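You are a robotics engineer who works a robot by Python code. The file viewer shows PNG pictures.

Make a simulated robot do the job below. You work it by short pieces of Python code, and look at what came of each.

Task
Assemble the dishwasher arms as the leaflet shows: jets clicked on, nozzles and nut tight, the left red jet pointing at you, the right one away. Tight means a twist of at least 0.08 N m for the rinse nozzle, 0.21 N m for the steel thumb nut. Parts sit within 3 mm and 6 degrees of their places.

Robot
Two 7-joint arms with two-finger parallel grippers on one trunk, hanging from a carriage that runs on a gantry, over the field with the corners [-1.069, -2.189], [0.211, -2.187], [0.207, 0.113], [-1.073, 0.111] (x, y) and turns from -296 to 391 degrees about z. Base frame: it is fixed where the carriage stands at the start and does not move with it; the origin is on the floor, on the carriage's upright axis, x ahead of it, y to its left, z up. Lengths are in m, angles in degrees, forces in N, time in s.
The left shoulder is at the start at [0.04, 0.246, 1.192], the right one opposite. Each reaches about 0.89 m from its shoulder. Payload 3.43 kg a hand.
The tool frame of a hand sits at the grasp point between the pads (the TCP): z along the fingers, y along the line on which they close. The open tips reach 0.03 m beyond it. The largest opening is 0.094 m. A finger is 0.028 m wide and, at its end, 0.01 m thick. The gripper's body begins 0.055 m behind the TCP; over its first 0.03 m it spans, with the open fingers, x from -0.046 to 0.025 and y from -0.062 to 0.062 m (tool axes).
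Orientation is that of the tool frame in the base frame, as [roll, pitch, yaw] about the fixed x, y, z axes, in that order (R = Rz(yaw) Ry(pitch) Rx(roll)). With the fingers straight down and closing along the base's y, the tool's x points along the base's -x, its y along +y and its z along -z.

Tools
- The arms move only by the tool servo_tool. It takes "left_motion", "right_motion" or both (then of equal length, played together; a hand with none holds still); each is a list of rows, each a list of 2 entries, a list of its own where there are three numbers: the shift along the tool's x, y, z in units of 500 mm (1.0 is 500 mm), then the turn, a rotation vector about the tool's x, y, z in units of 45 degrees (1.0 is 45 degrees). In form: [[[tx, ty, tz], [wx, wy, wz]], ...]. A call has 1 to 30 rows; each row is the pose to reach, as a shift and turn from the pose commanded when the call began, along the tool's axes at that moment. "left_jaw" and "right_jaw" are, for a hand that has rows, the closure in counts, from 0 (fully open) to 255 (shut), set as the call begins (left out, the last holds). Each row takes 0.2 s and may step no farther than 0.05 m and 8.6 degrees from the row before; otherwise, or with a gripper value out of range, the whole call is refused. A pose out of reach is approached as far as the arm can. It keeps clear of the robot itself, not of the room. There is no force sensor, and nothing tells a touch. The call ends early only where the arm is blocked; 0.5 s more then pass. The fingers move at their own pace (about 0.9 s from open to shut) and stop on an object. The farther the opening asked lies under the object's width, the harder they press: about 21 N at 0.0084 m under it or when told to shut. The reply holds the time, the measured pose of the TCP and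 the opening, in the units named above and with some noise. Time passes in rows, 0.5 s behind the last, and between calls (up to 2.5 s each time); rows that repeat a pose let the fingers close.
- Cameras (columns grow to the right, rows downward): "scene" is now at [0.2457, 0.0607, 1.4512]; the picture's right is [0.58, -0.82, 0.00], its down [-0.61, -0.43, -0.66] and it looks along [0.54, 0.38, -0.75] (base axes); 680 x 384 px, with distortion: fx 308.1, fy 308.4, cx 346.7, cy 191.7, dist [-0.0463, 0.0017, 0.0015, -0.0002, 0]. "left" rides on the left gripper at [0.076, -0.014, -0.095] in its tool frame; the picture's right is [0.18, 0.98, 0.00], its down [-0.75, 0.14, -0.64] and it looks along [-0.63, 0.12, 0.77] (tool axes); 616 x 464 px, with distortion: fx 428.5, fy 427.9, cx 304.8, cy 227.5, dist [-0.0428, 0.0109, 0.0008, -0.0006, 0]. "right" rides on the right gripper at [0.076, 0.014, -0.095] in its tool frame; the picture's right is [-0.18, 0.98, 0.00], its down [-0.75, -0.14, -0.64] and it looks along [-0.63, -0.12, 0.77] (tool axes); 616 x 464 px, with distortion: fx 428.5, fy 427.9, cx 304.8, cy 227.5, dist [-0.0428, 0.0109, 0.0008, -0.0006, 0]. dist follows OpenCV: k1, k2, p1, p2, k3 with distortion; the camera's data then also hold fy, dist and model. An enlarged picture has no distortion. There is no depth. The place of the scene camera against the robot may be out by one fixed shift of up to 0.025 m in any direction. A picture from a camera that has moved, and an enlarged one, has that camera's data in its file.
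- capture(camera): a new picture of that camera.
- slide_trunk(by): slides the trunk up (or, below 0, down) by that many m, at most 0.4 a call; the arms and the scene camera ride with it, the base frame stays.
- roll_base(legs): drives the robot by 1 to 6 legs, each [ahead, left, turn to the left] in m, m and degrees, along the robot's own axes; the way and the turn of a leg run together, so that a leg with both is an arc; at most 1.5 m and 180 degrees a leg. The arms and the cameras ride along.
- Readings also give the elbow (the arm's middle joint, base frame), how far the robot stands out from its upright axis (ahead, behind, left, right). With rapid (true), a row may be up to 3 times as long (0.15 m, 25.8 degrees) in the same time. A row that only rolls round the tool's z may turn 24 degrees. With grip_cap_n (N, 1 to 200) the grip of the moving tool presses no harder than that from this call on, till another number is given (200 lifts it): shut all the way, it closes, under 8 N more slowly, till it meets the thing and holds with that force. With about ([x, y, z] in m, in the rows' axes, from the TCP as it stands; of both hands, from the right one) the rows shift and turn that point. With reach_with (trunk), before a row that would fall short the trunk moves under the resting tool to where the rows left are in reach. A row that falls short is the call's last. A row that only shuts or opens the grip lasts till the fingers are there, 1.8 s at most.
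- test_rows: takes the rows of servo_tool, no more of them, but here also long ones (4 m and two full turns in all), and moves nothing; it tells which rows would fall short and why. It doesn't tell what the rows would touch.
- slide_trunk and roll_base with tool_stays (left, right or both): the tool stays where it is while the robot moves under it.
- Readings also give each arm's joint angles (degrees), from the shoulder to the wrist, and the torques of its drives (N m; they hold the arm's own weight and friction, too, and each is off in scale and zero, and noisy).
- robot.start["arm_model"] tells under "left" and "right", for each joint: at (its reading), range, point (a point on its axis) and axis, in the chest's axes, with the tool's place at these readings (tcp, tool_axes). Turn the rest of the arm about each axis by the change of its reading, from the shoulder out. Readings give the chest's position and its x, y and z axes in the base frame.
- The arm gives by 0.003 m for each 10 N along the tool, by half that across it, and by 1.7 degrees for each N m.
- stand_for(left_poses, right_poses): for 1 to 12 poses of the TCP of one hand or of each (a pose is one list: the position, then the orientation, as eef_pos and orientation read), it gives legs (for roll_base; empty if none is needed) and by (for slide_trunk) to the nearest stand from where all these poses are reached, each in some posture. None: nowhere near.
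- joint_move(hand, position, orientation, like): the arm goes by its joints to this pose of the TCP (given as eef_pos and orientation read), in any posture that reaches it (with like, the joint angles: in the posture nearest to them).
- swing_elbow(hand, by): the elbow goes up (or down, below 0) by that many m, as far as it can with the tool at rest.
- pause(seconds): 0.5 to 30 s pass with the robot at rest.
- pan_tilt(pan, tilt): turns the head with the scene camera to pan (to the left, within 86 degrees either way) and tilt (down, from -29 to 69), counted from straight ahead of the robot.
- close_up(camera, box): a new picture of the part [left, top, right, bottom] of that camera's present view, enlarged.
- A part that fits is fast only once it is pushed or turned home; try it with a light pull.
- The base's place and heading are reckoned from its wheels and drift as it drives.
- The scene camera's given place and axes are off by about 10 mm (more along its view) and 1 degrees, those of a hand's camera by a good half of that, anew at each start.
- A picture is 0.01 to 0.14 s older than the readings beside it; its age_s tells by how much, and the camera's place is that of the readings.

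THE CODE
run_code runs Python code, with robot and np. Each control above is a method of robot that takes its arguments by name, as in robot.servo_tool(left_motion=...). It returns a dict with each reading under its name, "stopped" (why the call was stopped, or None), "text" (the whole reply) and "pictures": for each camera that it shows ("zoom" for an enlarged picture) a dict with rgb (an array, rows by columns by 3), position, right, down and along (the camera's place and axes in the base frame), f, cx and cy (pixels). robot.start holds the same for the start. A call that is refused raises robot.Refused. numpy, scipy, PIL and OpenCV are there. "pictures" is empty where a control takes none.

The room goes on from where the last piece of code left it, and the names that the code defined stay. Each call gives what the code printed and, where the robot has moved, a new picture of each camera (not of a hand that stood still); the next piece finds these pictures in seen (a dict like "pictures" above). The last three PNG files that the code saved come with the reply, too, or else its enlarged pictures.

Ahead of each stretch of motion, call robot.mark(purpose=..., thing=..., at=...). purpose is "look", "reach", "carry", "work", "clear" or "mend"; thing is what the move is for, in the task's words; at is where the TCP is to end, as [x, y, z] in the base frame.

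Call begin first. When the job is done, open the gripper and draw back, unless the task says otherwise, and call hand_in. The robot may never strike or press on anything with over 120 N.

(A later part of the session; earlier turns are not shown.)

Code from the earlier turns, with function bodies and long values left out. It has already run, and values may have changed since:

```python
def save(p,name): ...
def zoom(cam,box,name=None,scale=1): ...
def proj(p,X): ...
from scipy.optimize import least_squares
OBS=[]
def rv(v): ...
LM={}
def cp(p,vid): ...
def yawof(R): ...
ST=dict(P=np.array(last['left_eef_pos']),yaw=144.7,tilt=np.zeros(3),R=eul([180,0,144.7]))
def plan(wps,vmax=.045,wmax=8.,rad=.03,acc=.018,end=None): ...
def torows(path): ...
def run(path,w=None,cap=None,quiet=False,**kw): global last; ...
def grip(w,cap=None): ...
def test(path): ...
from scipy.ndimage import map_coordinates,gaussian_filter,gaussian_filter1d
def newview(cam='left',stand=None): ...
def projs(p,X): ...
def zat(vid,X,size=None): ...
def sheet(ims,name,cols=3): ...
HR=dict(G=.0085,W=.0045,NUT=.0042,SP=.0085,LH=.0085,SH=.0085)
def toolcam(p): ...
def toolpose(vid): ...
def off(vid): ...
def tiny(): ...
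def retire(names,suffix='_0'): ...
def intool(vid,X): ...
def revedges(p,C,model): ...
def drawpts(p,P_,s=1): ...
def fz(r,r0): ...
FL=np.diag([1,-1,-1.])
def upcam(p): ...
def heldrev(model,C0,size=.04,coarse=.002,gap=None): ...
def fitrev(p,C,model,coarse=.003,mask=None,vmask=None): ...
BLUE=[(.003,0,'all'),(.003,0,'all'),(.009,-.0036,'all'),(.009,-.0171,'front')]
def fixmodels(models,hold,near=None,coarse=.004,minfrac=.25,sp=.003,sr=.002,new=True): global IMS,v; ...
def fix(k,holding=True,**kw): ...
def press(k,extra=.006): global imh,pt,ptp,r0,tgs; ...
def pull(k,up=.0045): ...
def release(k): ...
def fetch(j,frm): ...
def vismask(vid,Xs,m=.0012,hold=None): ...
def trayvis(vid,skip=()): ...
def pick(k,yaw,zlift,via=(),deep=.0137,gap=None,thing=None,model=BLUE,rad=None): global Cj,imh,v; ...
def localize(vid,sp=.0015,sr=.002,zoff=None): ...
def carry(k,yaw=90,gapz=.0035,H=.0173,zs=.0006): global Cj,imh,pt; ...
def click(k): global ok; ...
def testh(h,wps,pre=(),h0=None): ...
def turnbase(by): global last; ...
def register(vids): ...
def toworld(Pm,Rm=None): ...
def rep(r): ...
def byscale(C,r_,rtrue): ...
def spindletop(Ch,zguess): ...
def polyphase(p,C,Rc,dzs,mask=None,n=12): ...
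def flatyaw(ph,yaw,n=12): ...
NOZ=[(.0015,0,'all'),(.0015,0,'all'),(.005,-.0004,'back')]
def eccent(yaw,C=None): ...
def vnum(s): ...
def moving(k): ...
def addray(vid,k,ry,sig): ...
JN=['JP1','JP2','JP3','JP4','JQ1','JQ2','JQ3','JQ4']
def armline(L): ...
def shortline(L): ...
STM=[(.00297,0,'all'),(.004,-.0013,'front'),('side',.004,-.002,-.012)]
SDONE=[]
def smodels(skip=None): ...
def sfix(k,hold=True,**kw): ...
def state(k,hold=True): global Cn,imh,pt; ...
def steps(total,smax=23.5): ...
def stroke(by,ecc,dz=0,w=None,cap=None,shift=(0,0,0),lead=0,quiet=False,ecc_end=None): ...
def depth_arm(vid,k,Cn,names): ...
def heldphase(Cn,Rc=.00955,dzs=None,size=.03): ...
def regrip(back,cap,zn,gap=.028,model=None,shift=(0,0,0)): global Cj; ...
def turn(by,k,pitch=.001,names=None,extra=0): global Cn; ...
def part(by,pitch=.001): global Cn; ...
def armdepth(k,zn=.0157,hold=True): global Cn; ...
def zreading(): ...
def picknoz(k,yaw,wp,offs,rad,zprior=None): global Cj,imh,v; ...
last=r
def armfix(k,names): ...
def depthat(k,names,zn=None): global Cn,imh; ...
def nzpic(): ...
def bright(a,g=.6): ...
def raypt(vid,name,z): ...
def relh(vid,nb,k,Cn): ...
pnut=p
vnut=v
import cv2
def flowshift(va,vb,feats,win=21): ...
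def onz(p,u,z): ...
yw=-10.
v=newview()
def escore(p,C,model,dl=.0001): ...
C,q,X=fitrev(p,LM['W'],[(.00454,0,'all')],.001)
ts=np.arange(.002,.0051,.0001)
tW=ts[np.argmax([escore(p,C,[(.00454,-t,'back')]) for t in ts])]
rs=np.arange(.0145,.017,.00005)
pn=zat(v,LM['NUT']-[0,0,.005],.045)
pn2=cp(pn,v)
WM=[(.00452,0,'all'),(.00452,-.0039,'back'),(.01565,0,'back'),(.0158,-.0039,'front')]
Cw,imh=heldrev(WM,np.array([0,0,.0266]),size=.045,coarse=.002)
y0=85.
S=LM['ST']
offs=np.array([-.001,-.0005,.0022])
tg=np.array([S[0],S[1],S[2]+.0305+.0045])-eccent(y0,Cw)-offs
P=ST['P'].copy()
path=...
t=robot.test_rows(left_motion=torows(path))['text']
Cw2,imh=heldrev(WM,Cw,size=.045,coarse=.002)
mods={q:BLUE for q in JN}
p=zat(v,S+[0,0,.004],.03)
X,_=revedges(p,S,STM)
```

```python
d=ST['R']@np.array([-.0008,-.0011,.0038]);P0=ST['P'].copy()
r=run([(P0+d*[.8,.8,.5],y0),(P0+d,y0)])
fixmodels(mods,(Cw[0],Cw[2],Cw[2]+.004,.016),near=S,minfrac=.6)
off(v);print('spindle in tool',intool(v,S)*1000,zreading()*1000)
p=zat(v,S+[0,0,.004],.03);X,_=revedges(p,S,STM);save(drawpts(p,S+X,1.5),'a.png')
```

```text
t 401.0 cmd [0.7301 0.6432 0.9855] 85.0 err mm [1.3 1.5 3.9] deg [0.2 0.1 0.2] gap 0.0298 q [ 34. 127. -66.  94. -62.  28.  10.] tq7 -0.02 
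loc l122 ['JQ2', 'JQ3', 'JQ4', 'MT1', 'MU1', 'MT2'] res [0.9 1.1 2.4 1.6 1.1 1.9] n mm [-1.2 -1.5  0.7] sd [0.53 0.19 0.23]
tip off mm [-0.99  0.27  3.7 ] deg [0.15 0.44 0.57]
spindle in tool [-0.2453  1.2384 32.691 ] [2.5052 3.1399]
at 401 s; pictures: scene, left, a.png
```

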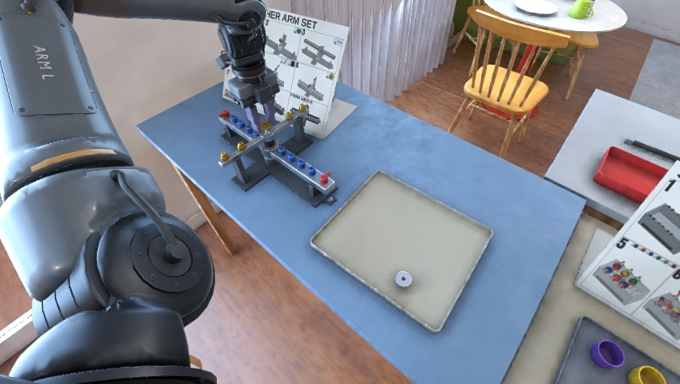

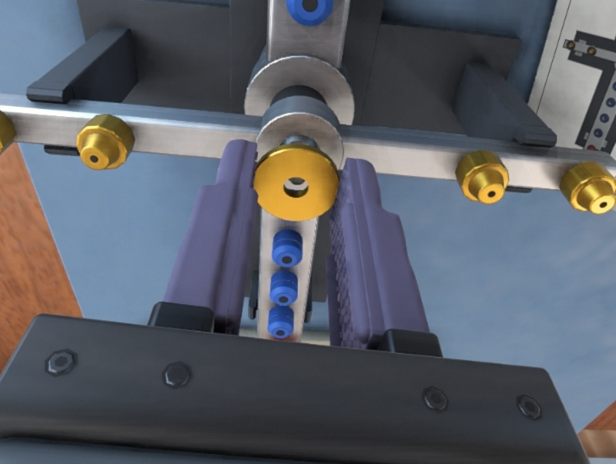

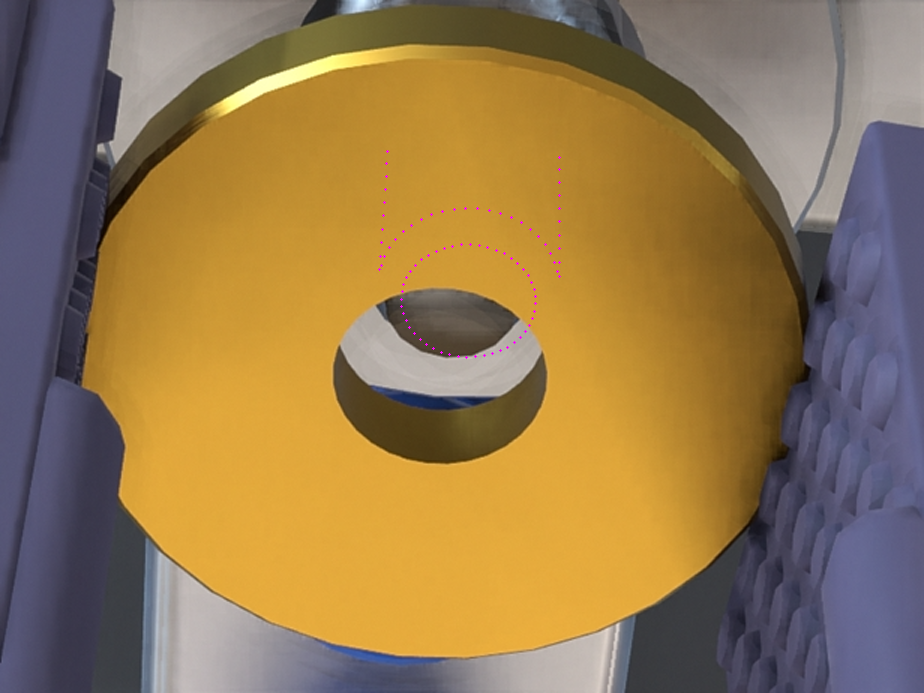

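```python
lat=ST['R']@np.array([.0002,.0005,0]);P0=ST['P'].copy()
r=run([(P0+lat-[0,0,z],y0) for z in (.001,.003,.0055,.009,.013,.0165,.0185)])
Cw2,imh=heldrev(WM,Cw,size=.045,coarse=.002)
fixmodels(mods,(Cw[0],Cw[2],Cw[2]+.004,.016),near=S,minfrac=.6)
off(v);print('spindle in tool',intool(v,S)*1000,zreading()*1000)
p=zat(v,S-[0,0,.012],.05);X,_=revedges(p,S,STM);save(drawpts(p,S+X,1.5),'a.png')
```

```text
t 402.6 cmd [0.7307 0.6434 0.967 ] 85.0 err mm [-0.2  0.6  3.6] deg [0.2 0.1 0.1] gap 0.0298 q [ 34. 126. -68.  94. -60.  27.  11.] tq7 -0.03 
held [-0.2   0.04 26.6 ] q 1.78
loc l123 ['JP1', 'JQ1', 'JQ2', 'JQ3', 'MT1', 'MU1'] res [7.3 2.2 0.9 0.5 4.7 3.1] n mm [-0.9 -1.5  0.2] sd [0.57 0.22 0.31]
tip off mm [-1.22 -0.11  3.01] deg [0.18 0.39 0.35]
spindle in tool [ 0.0041  0.794  13.5062] [2.4682 2.8399]
at 403 s; pictures: scene, left, a.png
```

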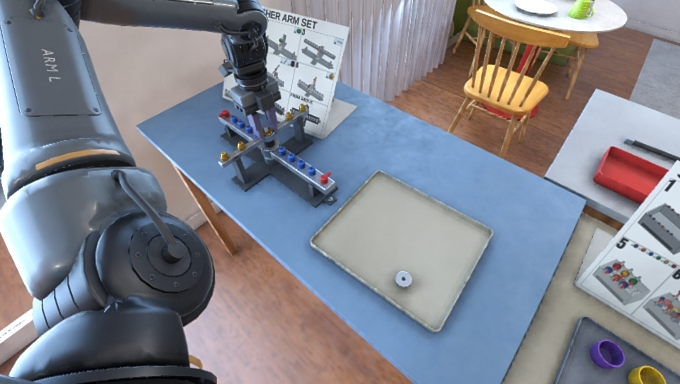

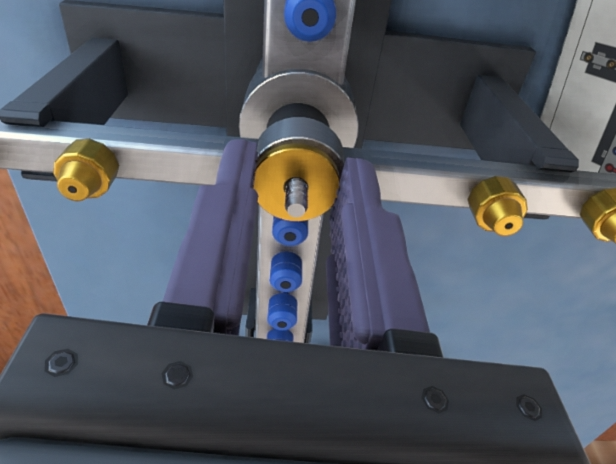

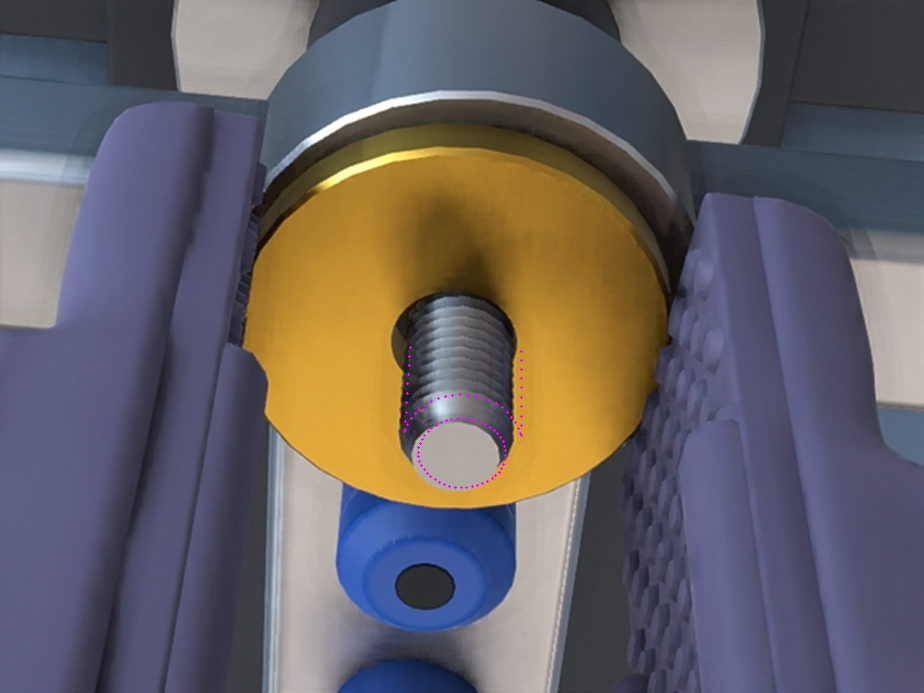

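```python
top=np.array([(451,241),(583,261),(683,321),(718,404),(683,485),(594,541),(478,563),(360,547),(264,498),(215,418),(233,336),(322,265)])/1.5
bot={0:(452,118),1:(582,137),2:(675,196),11:(327,146),10:(245,211)}
top2=np.array([(152,53),(148,140),(182,214),(245,264),(319,277),(390,255),(443,196),(462,116),(439,28)])
p1=pn2;p2=cp(pnut,vnut)
def verts(x): 
    a=x[3]+np.arange(12)*np.pi/6;return np.c_[x[0]+x[4]*np.cos(a),x[1]+x[4]*np.sin(a),np.full(12,x[2])]
def f(x):
    V=verts(x);u1=projs(p1,V);u2=projs(p2,V);ub=projs(p1,V-[0,0,x[5]])
    near=lambda U,u:(U[np.linalg.norm(U[None]-u[:,None],axis=2).argmin(1)]-u).ravel()
    return np.r_[near(u1,top),near(u2,top2),near(ub,np.array(list(bot.values()))/1.5)]
best=min((least_squares(f,[LM['NUT'][0],LM['NUT'][1],.8582,np.radians(ph),.0165,.014],x_scale=[.001,.001,.001,.05,.001,.001]) for ph in range(0,30,5)),key=lambda s:s.cost)
print(best.x,np.degrees(best.x[3])%30,np.sqrt(2*best.cost/len(best.fun)));NUTFIT=best.x
sheet([drawpts(p1,np.r_[verts(best.x),verts(best.x)-[0,0,best.x[5]]],1),drawpts(p2,verts(best.x),1)],'a.png')
```

```text
[0.6732 0.1808 0.8585 0.5871 0.016  0.0104] 3.6391918528351894 1.385225088467179
at 403 s; pictures: a.png
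```

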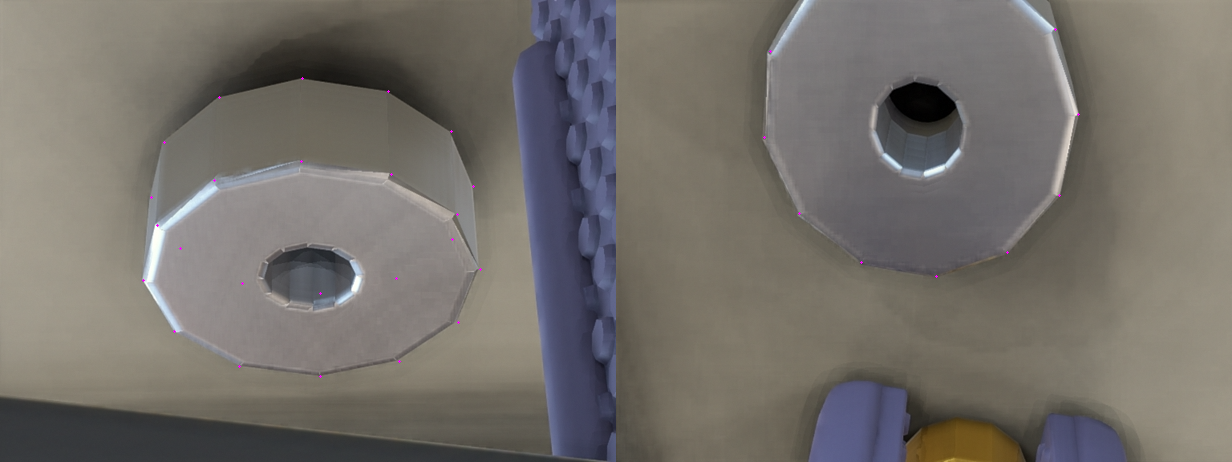

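```python
LM['NUT']=np.array([.6734,.1809,.859]);X=LM['NUT'];yw=flatyaw(3.6,135.);print(yw)
P=ST['P'].copy()
tg=np.array([X[0],X[1],X[2]+.0185])-np.array([0,.0002,.0015])
path=plan([((P[0],P[1],1.02),ST['yaw']),((X[0]+.006,X[1]+.045,1.0),yw-4),((tg[0],tg[1],.965),yw),(tg,yw)],rad=[.02,.06,.045],end=.007,wmax=8)
t=robot.test_rows(left_motion=torows(path))['text'];print(len(path),t);assert 'every row' in t
robot.mark(purpose='clear',thing='brass washer',at=[float(P[0]),float(P[1]),1.02])
grip(.046)
robot.mark(purpose='reach',thing='steel thumb nut',at=[float(a) for a in tg])
r=run(path)
v=newview();zr=zreading();print(zr*1000)
p=zat(v,LM['NUT']-[0,0,.005],.045);save(cv2.resize(p['rgb'],None,fx=1.5,fy=1.5,interpolation=cv2.INTER_CUBIC),'a.png')
save(zoom('scene',[215,50,325,150])['rgb'],'b.png')
```

```text
138.6
18 every row is in reach
t 403.4 cmd [0.7307 0.6434 0.967 ] 85.0 err mm [-0.1  0.6  3.6] deg [0.2 0.1 0.1] gap 0.046 q [ 34. 126. -68.  94. -60.  27.  11.] tq7 -0.08 
t 407.3 cmd [0.6734 0.1807 0.876 ] 138.6 err mm [1.8 1.9 2.2] deg [ 0.2 -0.1 -0.2] gap 0.046 q [-46. 132.  21. 130. -48.   2. 148.] tq7 -0.08 
[0.3053 1.4   ]
at 407 s; pictures: scene, left, a.png, b.png
```

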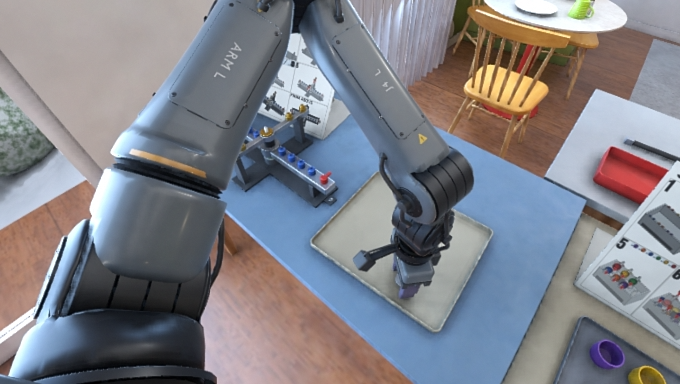

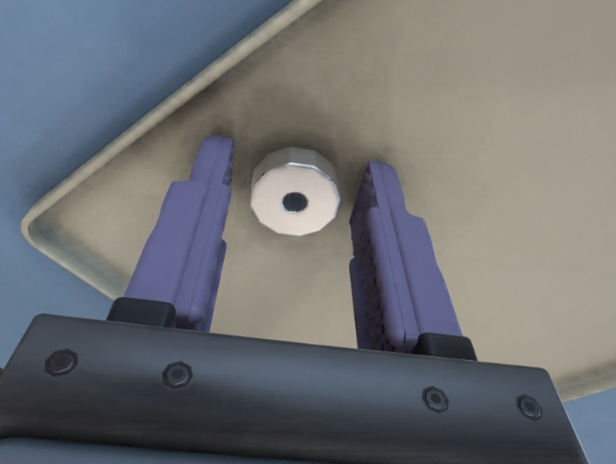

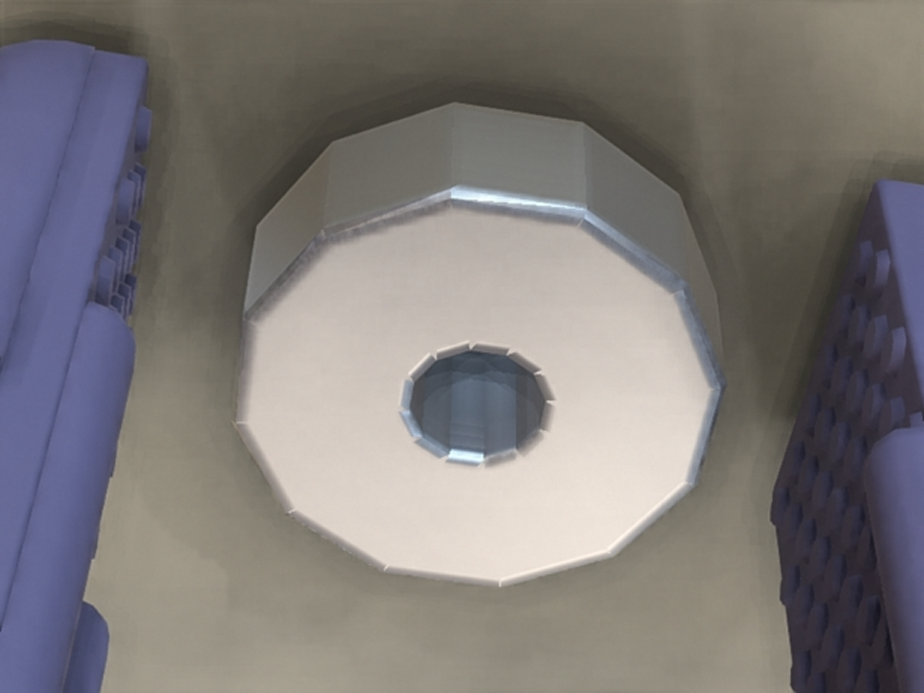

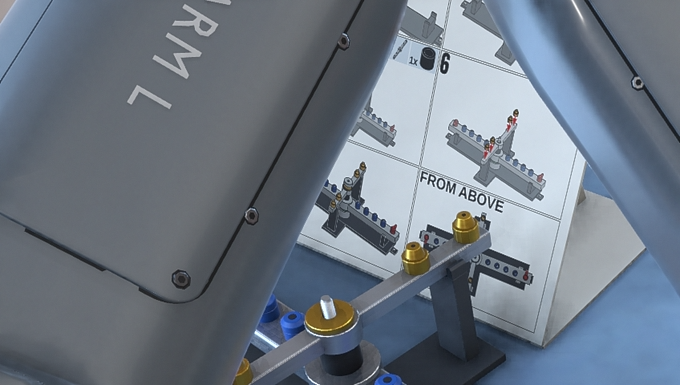

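```python
p1=cp(p,v)
top=np.array([(455,185),(586,206),(684,281),(724,383),(696,486),(610,557),(500,588),(383,571),(288,515),(235,423),(243,317),(322,229)])/1.5
bt=np.array([(455,102),(584,122),(677,193),(333,140),(258,226)])/1.5
def f(x):
    V=verts(x);u1=projs(p1,V);ub=projs(p1,V-[0,0,x[5]])
    near=lambda U,u:(U[np.linalg.norm(U[None]-u[:,None],axis=2).argmin(1)]-u).ravel()
    return np.r_[near(u1,top),near(ub,bt),(x[4]-.016)/.00001]
s=least_squares(f,NUTFIT,x_scale=[.001,.001,.001,.05,.001,.001]);print(s.x,np.degrees(s.x[3])%30,np.sqrt(2*s.cost/len(s.fun)))
off(v);Ct=intool(v,s.x[:3]);print('corner ring in tool',Ct*1000,'tool yaw',yawof(toolpose(v)[1]),'flat yaw',flatyaw(np.degrees(s.x[3]),138.6))
s2=least_squares(lambda y:f(np.r_[y[:2],.8585,y[2:]])[:-1],np.r_[s.x[:2],s.x[3:]],x_scale=[.001,.001,.05,.001,.001]);print('with z from readings',intool(v,np.r_[s2.x[:2],.8585])*1000,s2.x)
tiny()
```

```text
[0.675  0.1809 0.8578 0.5906 0.016  0.0104] 3.8374862750955074 1.5336128119368313
tip off mm [1.07 0.86 0.51] deg [ 0.28 -0.17 -0.33]
corner ring in tool [-0.8503 -0.0366 18.6622] tool yaw 138.27434801830555 flat yaw 138.8374862750955
with z from readings [-0.3564 -0.1088 18.0046] [0.6746 0.1812 0.5906 0.0159 0.0103]
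at 407 s; pictures: z.png
```

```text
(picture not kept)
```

```python
tg=ST['P']+ST['R']@[-.0005,0,0]
r=run([(tg,yw+.4)]*2,w=0)
retire(['NUT'])
def nutpic(Cc=None,size=.045):
    Cc=np.array([0,0,.0183]) if Cc is None else Cc
    pf=toolcam(robot.capture(camera='left')['pictures']['left']);u=proj(pf,Cc+[0,0,.003]);w=size*pf['f']/np.linalg.norm(Cc-pf['position'])*4/3;h=w*.753
    return upcam(zoom('left',[int(u[0]-w/2),int(u[1]-h/2),int(u[0]+w/2),int(u[1]+h/2)]))
def polyedges(ph,R,spec,a0,n=12):
    X=[];N=[]
    for i in range(n):
        a=np.radians(ph+i*360/n);b=a+2*np.pi/n;m_=(a+b)/2;nn=np.array([np.cos(m_),np.sin(m_),0]);c_=np.cos(m_-a0)
        for Rc,dz,part in spec:
            if (part=='front' and c_<.2) or (part=='back' and c_>-.1): continue
            A=Rc*np.array([np.cos(a),np.sin(a),0]);B=Rc*np.array([np.cos(b),np.sin(b),0])
            for t in np.linspace(0.03,.97,8): X.append(A+(B-A)*t+[0,0,dz]);N.append(nn)
    return np.array(X),np.array(N)
NSPEC=[(.016,0,'front'),(.016,-.0104,'front'),(.0156,.0004,'back')]
def heldnut(C0,coarse=.002):
    """corner ring's centre in the tool frame (z as given) and the phase (15 = flats on the pads)"""
    p=nutpic(np.array([0,0,.0183]));g=last['left_finger_gap']/2;C=FL@np.array(C0,float)
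    img=gaussian_filter(p['rgb'].astype(float),(1,1,0))
    def samp(Y):
        u=projs(p,Y.reshape(-1,3));return np.stack([map_coordinates(img[...,c],[u[:,1],u[:,0]],order=1,mode='nearest') for c in range(3)],1).reshape(Y.shape)
    e=p['position'][:2]-C[:2];a0=np.arctan2(e[1],e[0]);ph=15
    for span,step,dl,phs in((coarse,.0003,.0003,np.arange(-15,15,3.)),(.0004,.00008,.00012,np.arange(-3,3.1,.5))):
        gx=np.arange(-span,span+1e-9,step);gy=np.arange(-min(span,.0012),min(span,.0012)+1e-9,step);O=np.array([[a,b,0] for a in gx for b in gy]);best=[]
        for q in ph+phs:
            X,N=polyedges(q,.016,NSPEC,a0);k_=((C+X)[:,1]<g-.0025)&((C+X)[:,1]>-g+.001);X=X[k_];N=N[k_]
            d=samp(C+O[:,None]+X+N*dl)-samp(C+O[:,None]+X-N*dl);sc=np.sqrt(np.linalg.norm(d,axis=2)).mean(1);best.append((sc.max(),q,O[sc.argmax()],X))
        _,ph,o_,X=max(best,key=lambda b:b[0]);C=C+o_
    print('nut',np.round(FL@C*1000,2),'phase',ph%30);return FL@C,ph%30,drawpts(p,C+X,1)
Cu,ph,im=heldnut([0,0,.0183]);save(im,'a.png')
```

```text
t 408.4 cmd [0.6738 0.1804 0.876 ] 139.0 err mm [1.4 2.2 2.3] deg [ 0.2 -0.2  0.2] gap 0.0312 q [-46. 132.  21. 130. -48.   2. 148.] tq7 -0.04 
nut [ 0.02  0.08 18.3 ] phase 15.5
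at 408 s; pictures: scene, left, a.png
```

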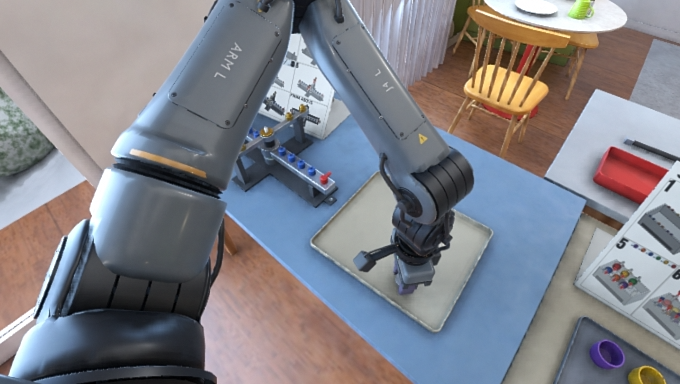

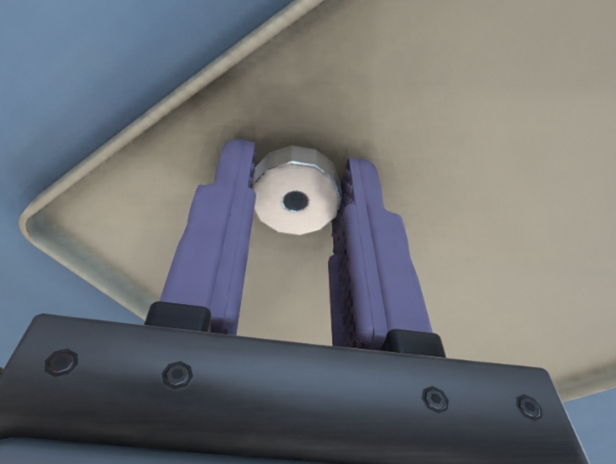

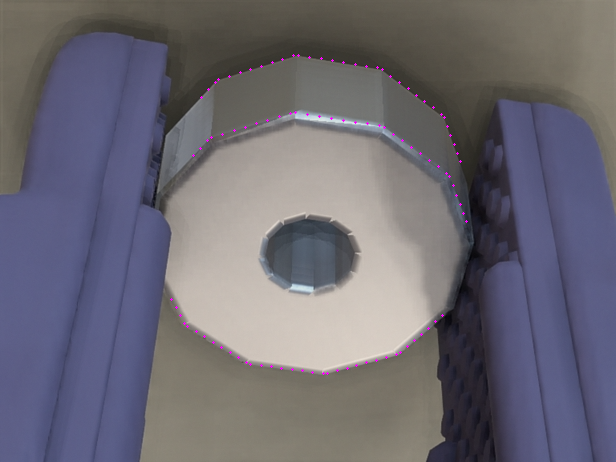

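```python
zt=S[2]+.0335
for y0,by in ((265,330),(250,330),(235,330),(220,330),(205,330),(190,330),(175,330),(160,330)):
    path=[((ST['P'][0],ST['P'][1],.97),ST['yaw']),((.71,.40,1.02),(ST['yaw']+y0)/2),((S[0],S[1],1.03),y0),((S[0],S[1],zt-.008),y0)]+[((S[0],S[1],zt-.012),y0-a) for a in steps(by)]
    print(y0);test(path)
tiny()
```

```text
265
left hand would fall short: row 3, 4, 5 (row 3: joint 5, 7 at its end (1 is at the shoulder); short by 0.131 m and 35.0 degrees; another posture of the arm reaches the last pose; with reach_with the robot looks for a place from which the rows are in reach)
250
every row is in reach
235
every row is in reach
220
every row is in reach
205
every row is in reach
190
every row is in reach
175
every row is in reach
160
left hand would fall short: row 19 (row 19: joint 1, 7 at its end (1 is at the shoulder); short by 0.002 m and 4.0 degrees; another posture of the arm reaches the last pose; with reach_with the robot looks for a place from which the rows are in reach)
at 408 s; pictures: scene, z.png
```

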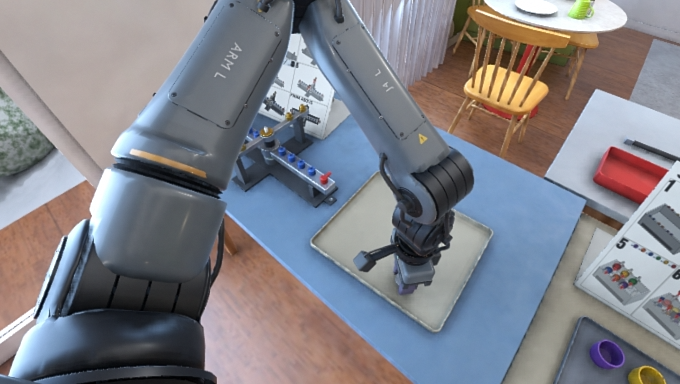

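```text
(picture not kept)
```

```python
y0=225.;offs=np.array([-.0012,-.001,.0028])
tg=np.array([S[0],S[1],zt+.0085])-eccent(y0,Cu)-offs
robot.mark(purpose='carry',thing='steel thumb nut',at=[float(a) for a in tg])
P=ST['P'].copy()
path=plan([((P[0],P[1],.97),ST['yaw']),((.705,.40,1.025),172.),((tg[0],tg[1],1.035),y0),(tg,y0)],rad=[.05,.1,.03],end=.007,wmax=10)
print(len(path));t=robot.test_rows(left_motion=torows(path))['text'];print(t);assert 'every row' in t
r=run(path,rapid=True)
Cu,ph,imh=heldnut(Cu)
fixmodels(mods,(Cu[0],Cu[2],Cu[2]+.011,.016),near=S,minfrac=.6)
off(v);print('spindle in tool',intool(v,S)*1000,zreading()*1000)
THR=[('side',.004,-.006,-.0135),(.004,-.0135,'front'),(.0045,-.0135,'front'),(.016,-.014,'front'),(.018,-.018,'front')]
p=zat(v,S-[0,0,.016],.04);X,_=revedges(p,S,THR);save(drawpts(p,S+X,1.5),'a.png');sheet(IMS+[imh[::2,::2]],'b.png',4)
```

```text
18
every row is in reach
t 412.3 cmd [0.7316 0.6441 0.9957] 225.0 err mm [-0.9  0.6  2. ] deg [ 0.3 -0.3  0.2] gap 0.0309 q [ 36. 127. -65.  93. -65.  28. 149.] tq7 -0.08 
nut [ 0.56 -0.06 18.3 ] phase 10.0
loc l125 ['JQ1', 'MT1', 'MU1', 'MT2'] res [2.3 0.6 0.7 0.3] n mm [-1.6 -2.7  0.6] sd [0.36 0.34 0.29]
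tip off mm [-2.35 -1.39  2.62] deg [ 0.23 -0.17  1.03]
spindle in tool [-0.9976 -0.4859 41.8215] [1.8722 1.2399]
at 412 s; pictures: scene, left, a.png, b.png
```

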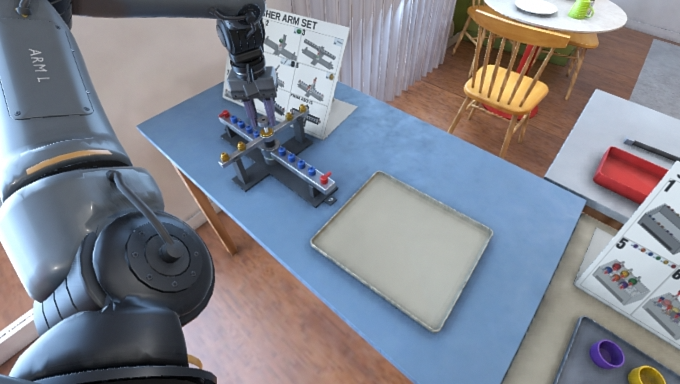

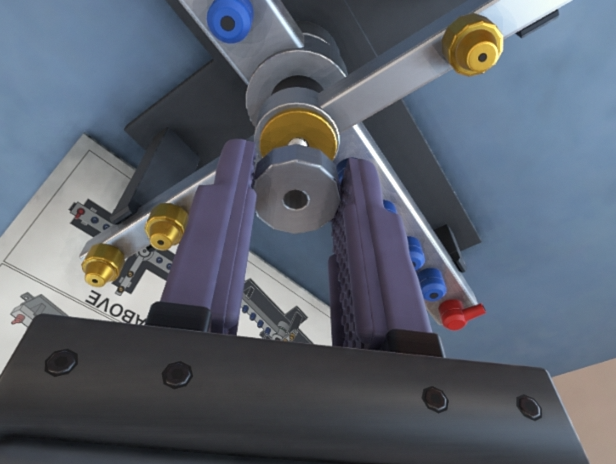

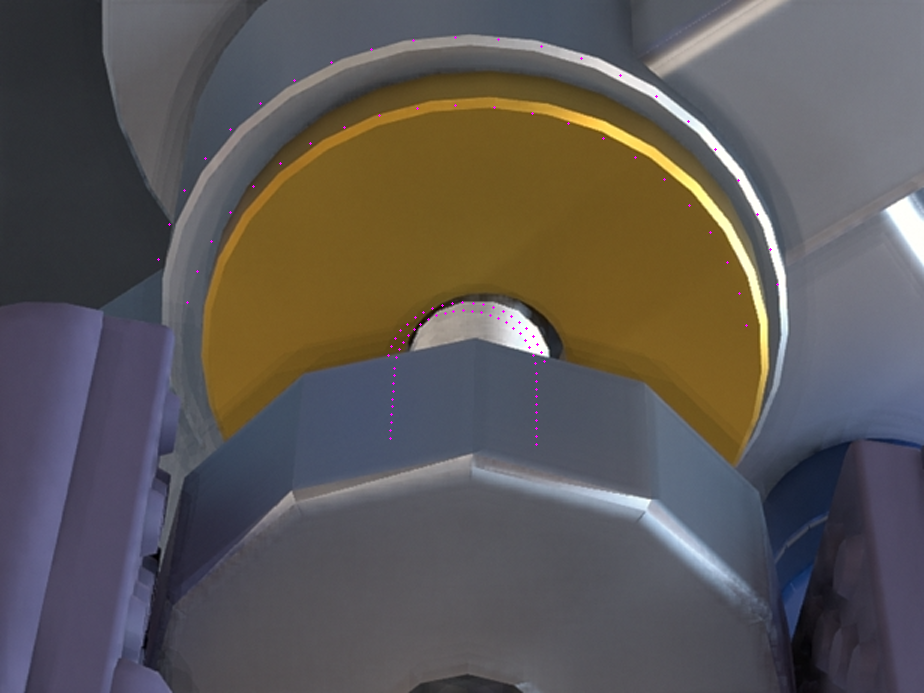

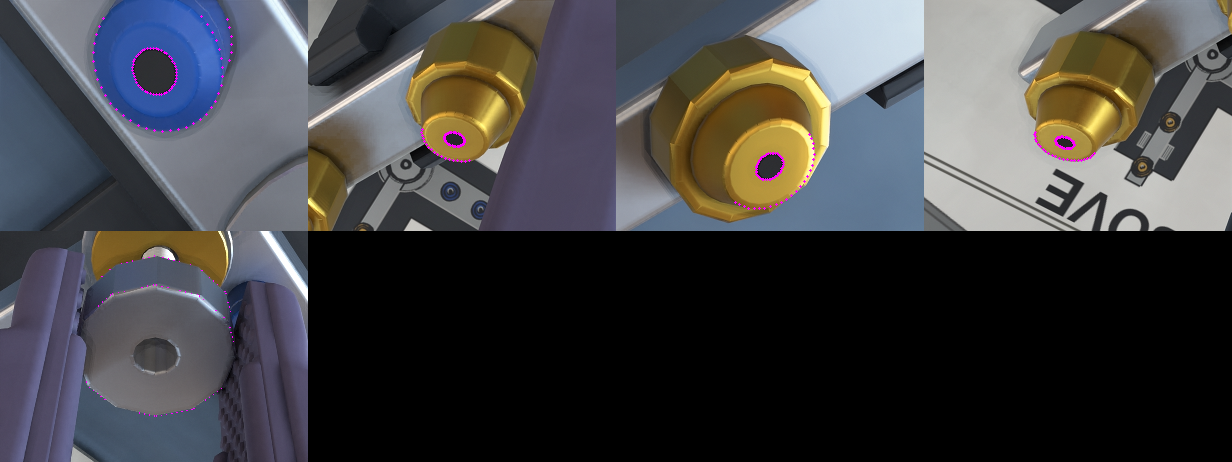

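```python
pn3=nutpic();save(cv2.resize(bright(pn3['rgb'],.8),None,fx=2,fy=2,interpolation=cv2.INTER_CUBIC),'a.png')
```

```text
at 412 s; pictures: a.png
```

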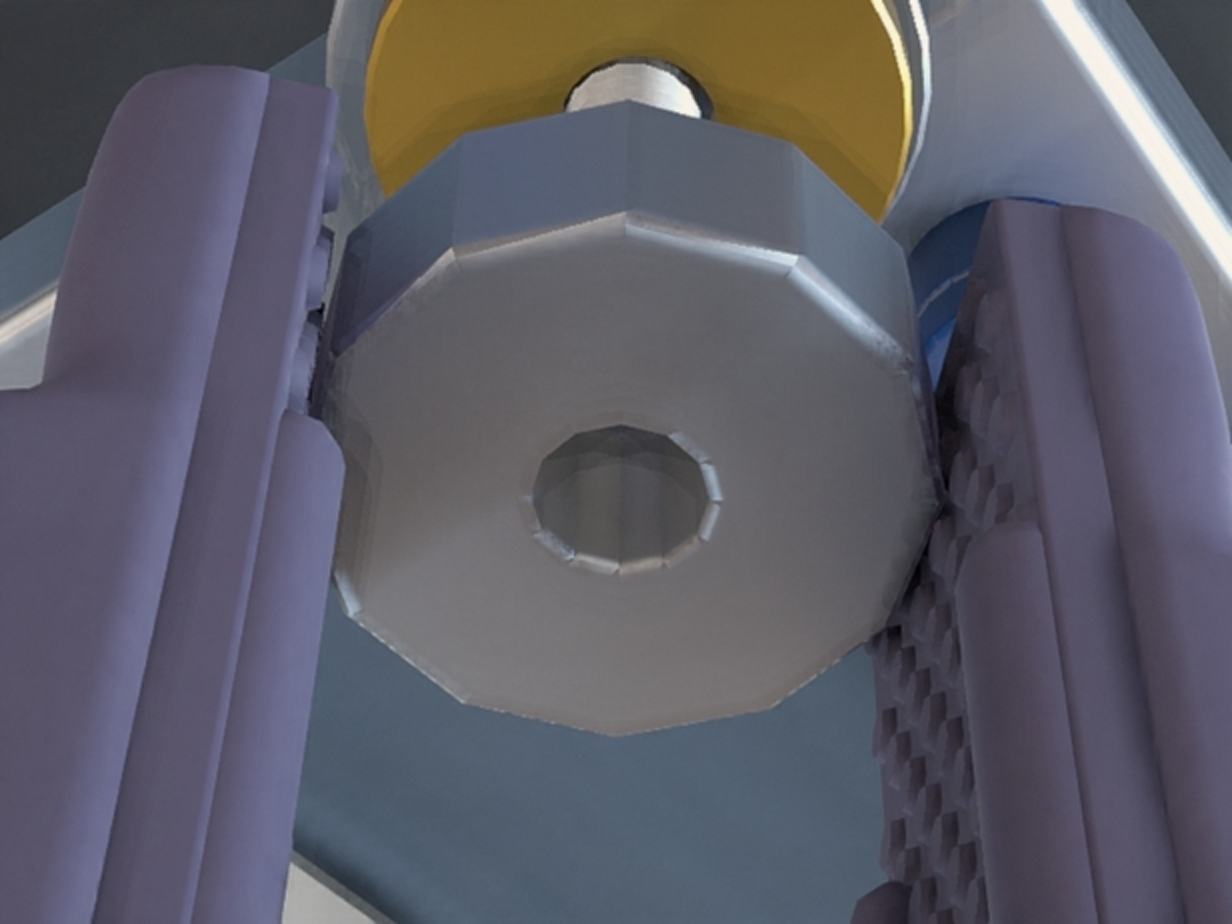

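```python
def nutpose(p,front,back,bot,C0,ph0):
    def rings(x):
        R_=rv([x[3],x[4],0]);a=x[5]+np.arange(12)*np.pi/6;c=np.c_[np.cos(a),np.sin(a),np.zeros(12)]
        return [x[:3]+(c*r_+[0,0,dz])@R_.T for r_,dz in((.016,0),(.0157,.0003),(.016,-.0104))]
    near=lambda U,u:(U[np.linalg.norm(U[None]-u[:,None],axis=2).argmin(1)]-u).ravel()
    f=lambda x:np.concatenate([near(projs(p,X),np.array(u)) for X,u in zip(rings(x),(front,back,bot))])
    s=least_squares(f,np.r_[C0,0,0,np.radians(ph0)],x_scale=[.001]*3+[.05]*3);print(np.round(s.x[:3]*1000,2),'tilt',np.round(np.degrees(s.x[3:5]),1),'ph',round(np.degrees(s.x[5])%30,1),'rms',round(np.sqrt(2*s.cost/len(s.fun)),2));return s.x
A=lambda L,s:np.array(L)/s
nutpose(pn3,A([(626,211),(799,255),(452,249)],2),A([(614,737),(464,705),(354,617),(775,708)],2),A([(630,100),(791,141),(463,136),(350,233),(903,246)],2),FL@Cu,10)
x=nutpose(p1,A([(455,185),(586,206),(322,229)],1.5),A([(500,588),(383,571),(288,515),(610,557)],1.5),A([(455,102),(584,122),(677,193),(333,140),(258,226)],1.5),s.x[:3],3.8)
print(FL)
tiny()
```

```text
[  0.06  -0.16 -19.16] tilt [0.3 0.2] ph 9.1 rms 0.94
[675.06 180.92 857.74] tilt [-0.9 -0.6] ph 3.6 rms 0.9
[[ 1.  0.  0.]
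 [ 0. -1.  0.]
 [ 0.  0. -1.]]
at 412 s; pictures: z.png
```

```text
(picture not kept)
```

```python
b0=intool(v,S);Cu=np.array([.00015,.0001,.019])
d=ST['R']@np.array([-.0004,.00015,.0056]);P0=ST['P'].copy()
r=run([(P0+d*[.8,.8,.4],y0),(P0+d*[1,1,.8],y0),(P0+d,y0)])
mods2={q:mods[q] for q in ['JQ1','MT1','MU1','MT2']}
fixmodels(mods2,(Cu[0],Cu[2],Cu[2]+.011,.016),near=S,minfrac=.6)
b1=intool(v,S);print('spindle in tool',b1*1000,'moved',(b1-b0)*1000,zreading()*1000)
Cn,ph,imh=heldnut(Cu);sheet(IMS+[imh[::2,::2]],'b.png',4)
```

```text
t 413.1 cmd [0.7318 0.6445 0.9901] 225.0 err mm [-0.7  1.3  3.2] deg [ 0.3 -0.3  0.2] gap 0.0309 q [ 36. 126. -66.  93. -65.  27. 149.] tq7 -0.03 
loc l126 ['JQ1', 'MT1', 'MU1', 'MT2'] res [1.9 0.7 0.6 0.2] n mm [-0.7 -1.9  0.6] sd [0.34 0.33 0.28]
spindle in tool [-0.041  -0.8235 36.4828] moved [ 0.9566 -0.3376 -5.3387] [2.158  2.4399]
nut [ 0.17  0.02 19.  ] phase 8.5
at 413 s; pictures: scene, left, b.png
```

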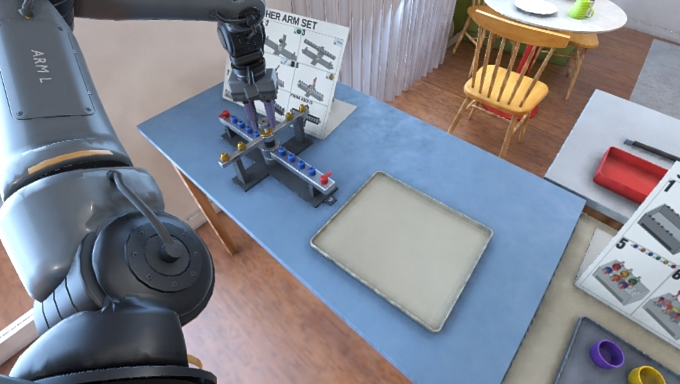

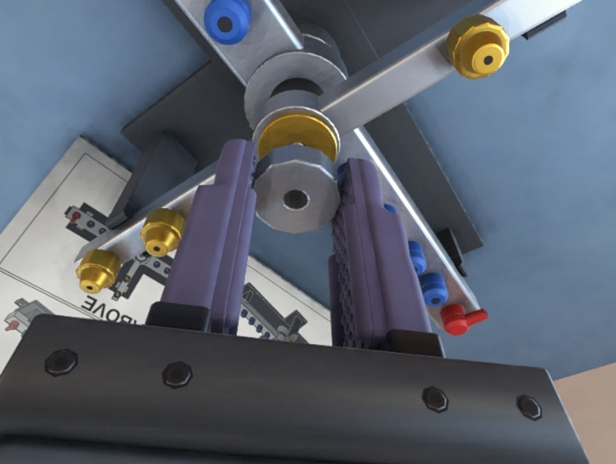

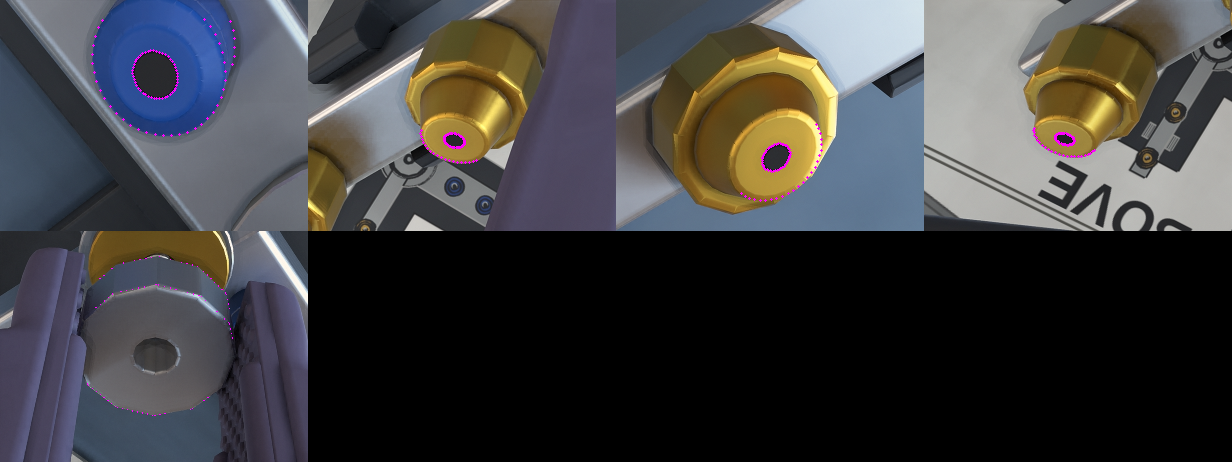

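```python
def nutstate(z=None):
    global Cn,ph,imh,bs
    import io,contextlib
    Cn,ph,imh=heldnut([0,0,z or Cu[2]],coarse=.004)
    with contextlib.redirect_stdout(io.StringIO()): fixmodels(mods2,(Cn[0],Cn[2],Cn[2]+.011,.016),near=S,minfrac=.5)
    bs=intool(v,S);print('spindle in tool',np.round(bs*1000,2),'depth %.2f'%((Cn[2]+.0152-bs[2])*1000),'z readings',np.round(zreading()*1000,1),[o_[1] for o_ in OBS if o_[0]==v])
d=ST['R']@np.array([.0003,0,.0072]);P0=ST['P'].copy()
r=run([(P0+d*[1,1,.2],y0),(P0+d*[1,1,.5],y0),(P0+d*[1,1,.8],y0),(P0+d,y0)])
nutstate();save(imh,'a.png')
```

```text
t 414.2 cmd [0.7316 0.6443 0.9829] 225.0 err mm [-0.1  2.9  7.4] deg [ 0.2 -0.1  0.4] gap 0.0313 q [ 36. 126. -66.  93. -65.  27. 149.] tq7 -0.01 
nut [ 0.06  0.08 19.  ] phase 8.0
spindle in tool [ 0.75 -2.01 34.37] depth -0.17 z readings [7.4 6.6] ['JQ1', 'MT1', 'MU1', 'MT2']
at 414 s; pictures: scene, a.png
```

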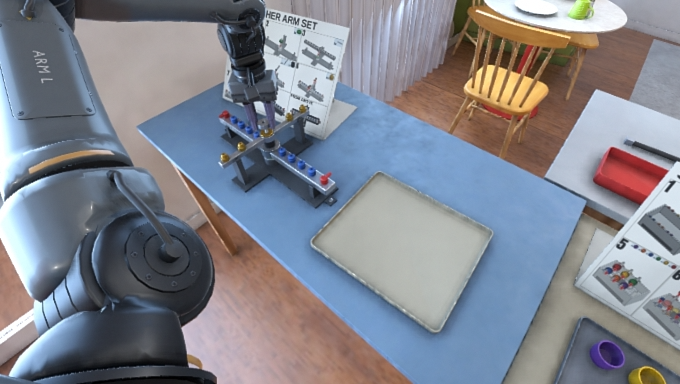

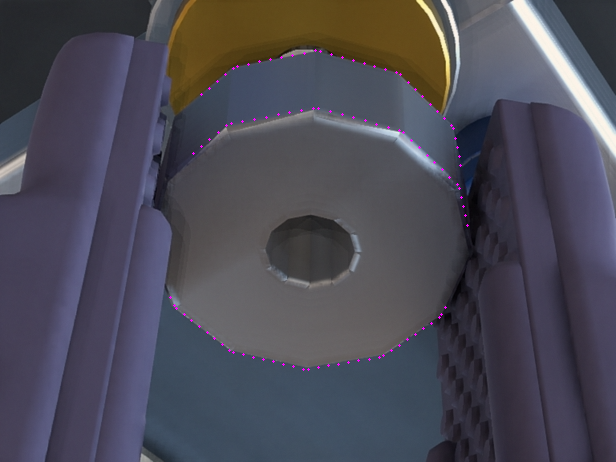

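```python
robot.mark(purpose='mend',thing='steel thumb nut',at=[float(a) for a in ST['P']+[0,0,.006]])
P0=ST['P'].copy()
r=run([(P0+[0,0,.003],y0),(P0+[0,0,.006],y0)])
nutstate()
p=zat(v,S-[0,0,.016],.04);X,_=revedges(p,S,THR);save(drawpts(p,S+X,1.5),'a.png');save(imh,'b.png')
```

```text
t 414.9 cmd [0.7316 0.6443 0.9889] 225.0 err mm [-0.7  1.9  2.4] deg [ 0.4 -0.1  0.2] gap 0.031 q [ 36. 126. -66.  93. -65.  27. 149.] tq7 -0.1 
nut [-0.16  0.   19.  ] phase 7.0
spindle in tool [ 0.11 -0.7  34.52] depth -0.32 z readings [2.6 1.6] ['JQ1', 'MT1', 'MU1', 'MT2']
at 415 s; pictures: scene, a.png, b.png
```

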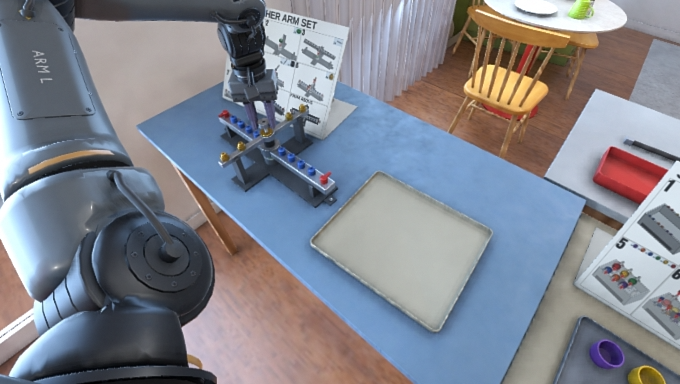

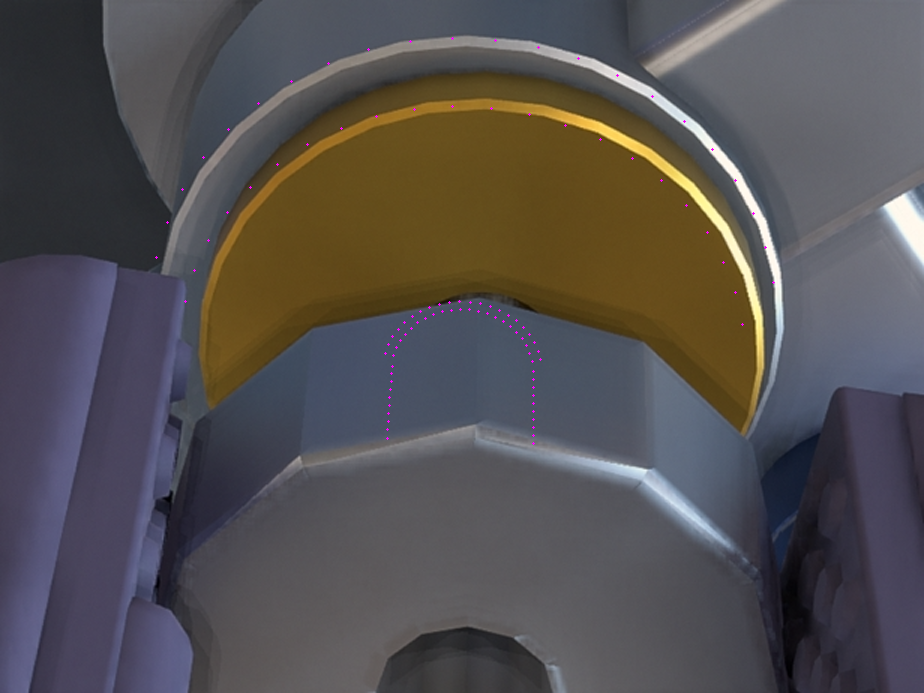

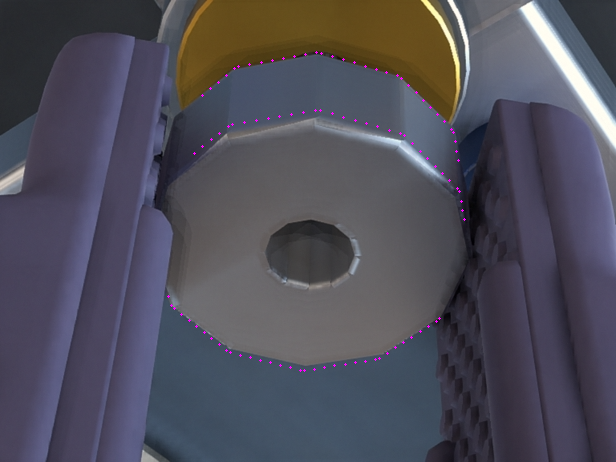

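```python
def nutfit(C0,ph0=None,tilt0=0,quiet=False):
    """x,y (z given), pitch about the closing axis, phase; by edges"""
    from scipy.optimize import minimize
    p=nutpic(np.array([0,0,.0183]));g=last['left_finger_gap']/2;C=FL@np.array(C0,float)
    img=gaussian_filter(p['rgb'].astype(float),(1,1,0))
    def samp(Y):
        u=projs(p,Y.reshape(-1,3));return np.stack([map_coordinates(img[...,c],[u[:,1],u[:,0]],order=1,mode='nearest') for c in range(3)],1).reshape(Y.shape)
    e=p['position'][:2]-C[:2];a0=np.arctan2(e[1],e[0])
    spec=[(.016,0,'front'),(.016,-.0104,'front'),(.0157,.0003,'back'),(.00425,0,'back')]
    ph,tl=(15 if ph0 is None else ph0),tilt0
    for span,step,dl,phs,tls in((.003,.0003,.0003,np.arange(-15,15,3.) if ph0 is None else np.arange(-6,6.1,3),np.arange(-9,9.1,1.5)),(.0004,.0001,.00012,np.arange(-2,2.1,1),np.arange(-1.5,1.6,.5))):
        gx=np.arange(-span,span+1e-9,step);gy=np.arange(-min(span,.0006),min(span,.0006)+1e-9,step);O=np.array([[a,b,0] for a in gx for b in gy]);best=[]
        for q in ph+phs:
            X0,N0=polyedges(q,.016,spec[:3],a0);k_=((C+X0)[:,1]<g-.0025)&((C+X0)[:,1]>-g+.001);X0=X0[k_];N0=N0[k_]
            for t in tl+tls:
                R_=rv([0,np.radians(t),0]);X=X0@R_.T;N=N0@R_.T
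                d=samp(C+O[:,None]+X+N*dl)-samp(C+O[:,None]+X-N*dl);sc=np.sqrt(np.linalg.norm(d,axis=2)).mean(1);best.append((sc.max(),q,t,O[sc.argmax()],X))
        _,ph,tl,o_,X=max(best,key=lambda b:b[0]);C=C+o_
    bot=FL@(C+rv([0,np.radians(tl),0])@[0,0,-.0152])
    if not quiet: print('nut',np.round(FL@C*1000,2),'phase',ph%30,'pitch',tl,'foot',np.round(bot*1000,2))
    return FL@C,ph%30,tl,bot,drawpts(p,C+X,1)
Cn,ph,tl,bot,imh=nutfit([0,0,.019]);save(imh,'a.png')
pn4=nutpic();save(cv2.resize(bright(pn4['rgb'],.8),None,fx=2,fy=2,interpolation=cv2.INTER_CUBIC),'b.png')
```

```text
nut [-0.3  0.1 19. ] phase 8.0 pitch -3.5 foot [ 0.63  0.1  34.17]
at 415 s; pictures: a.png, b.png
```

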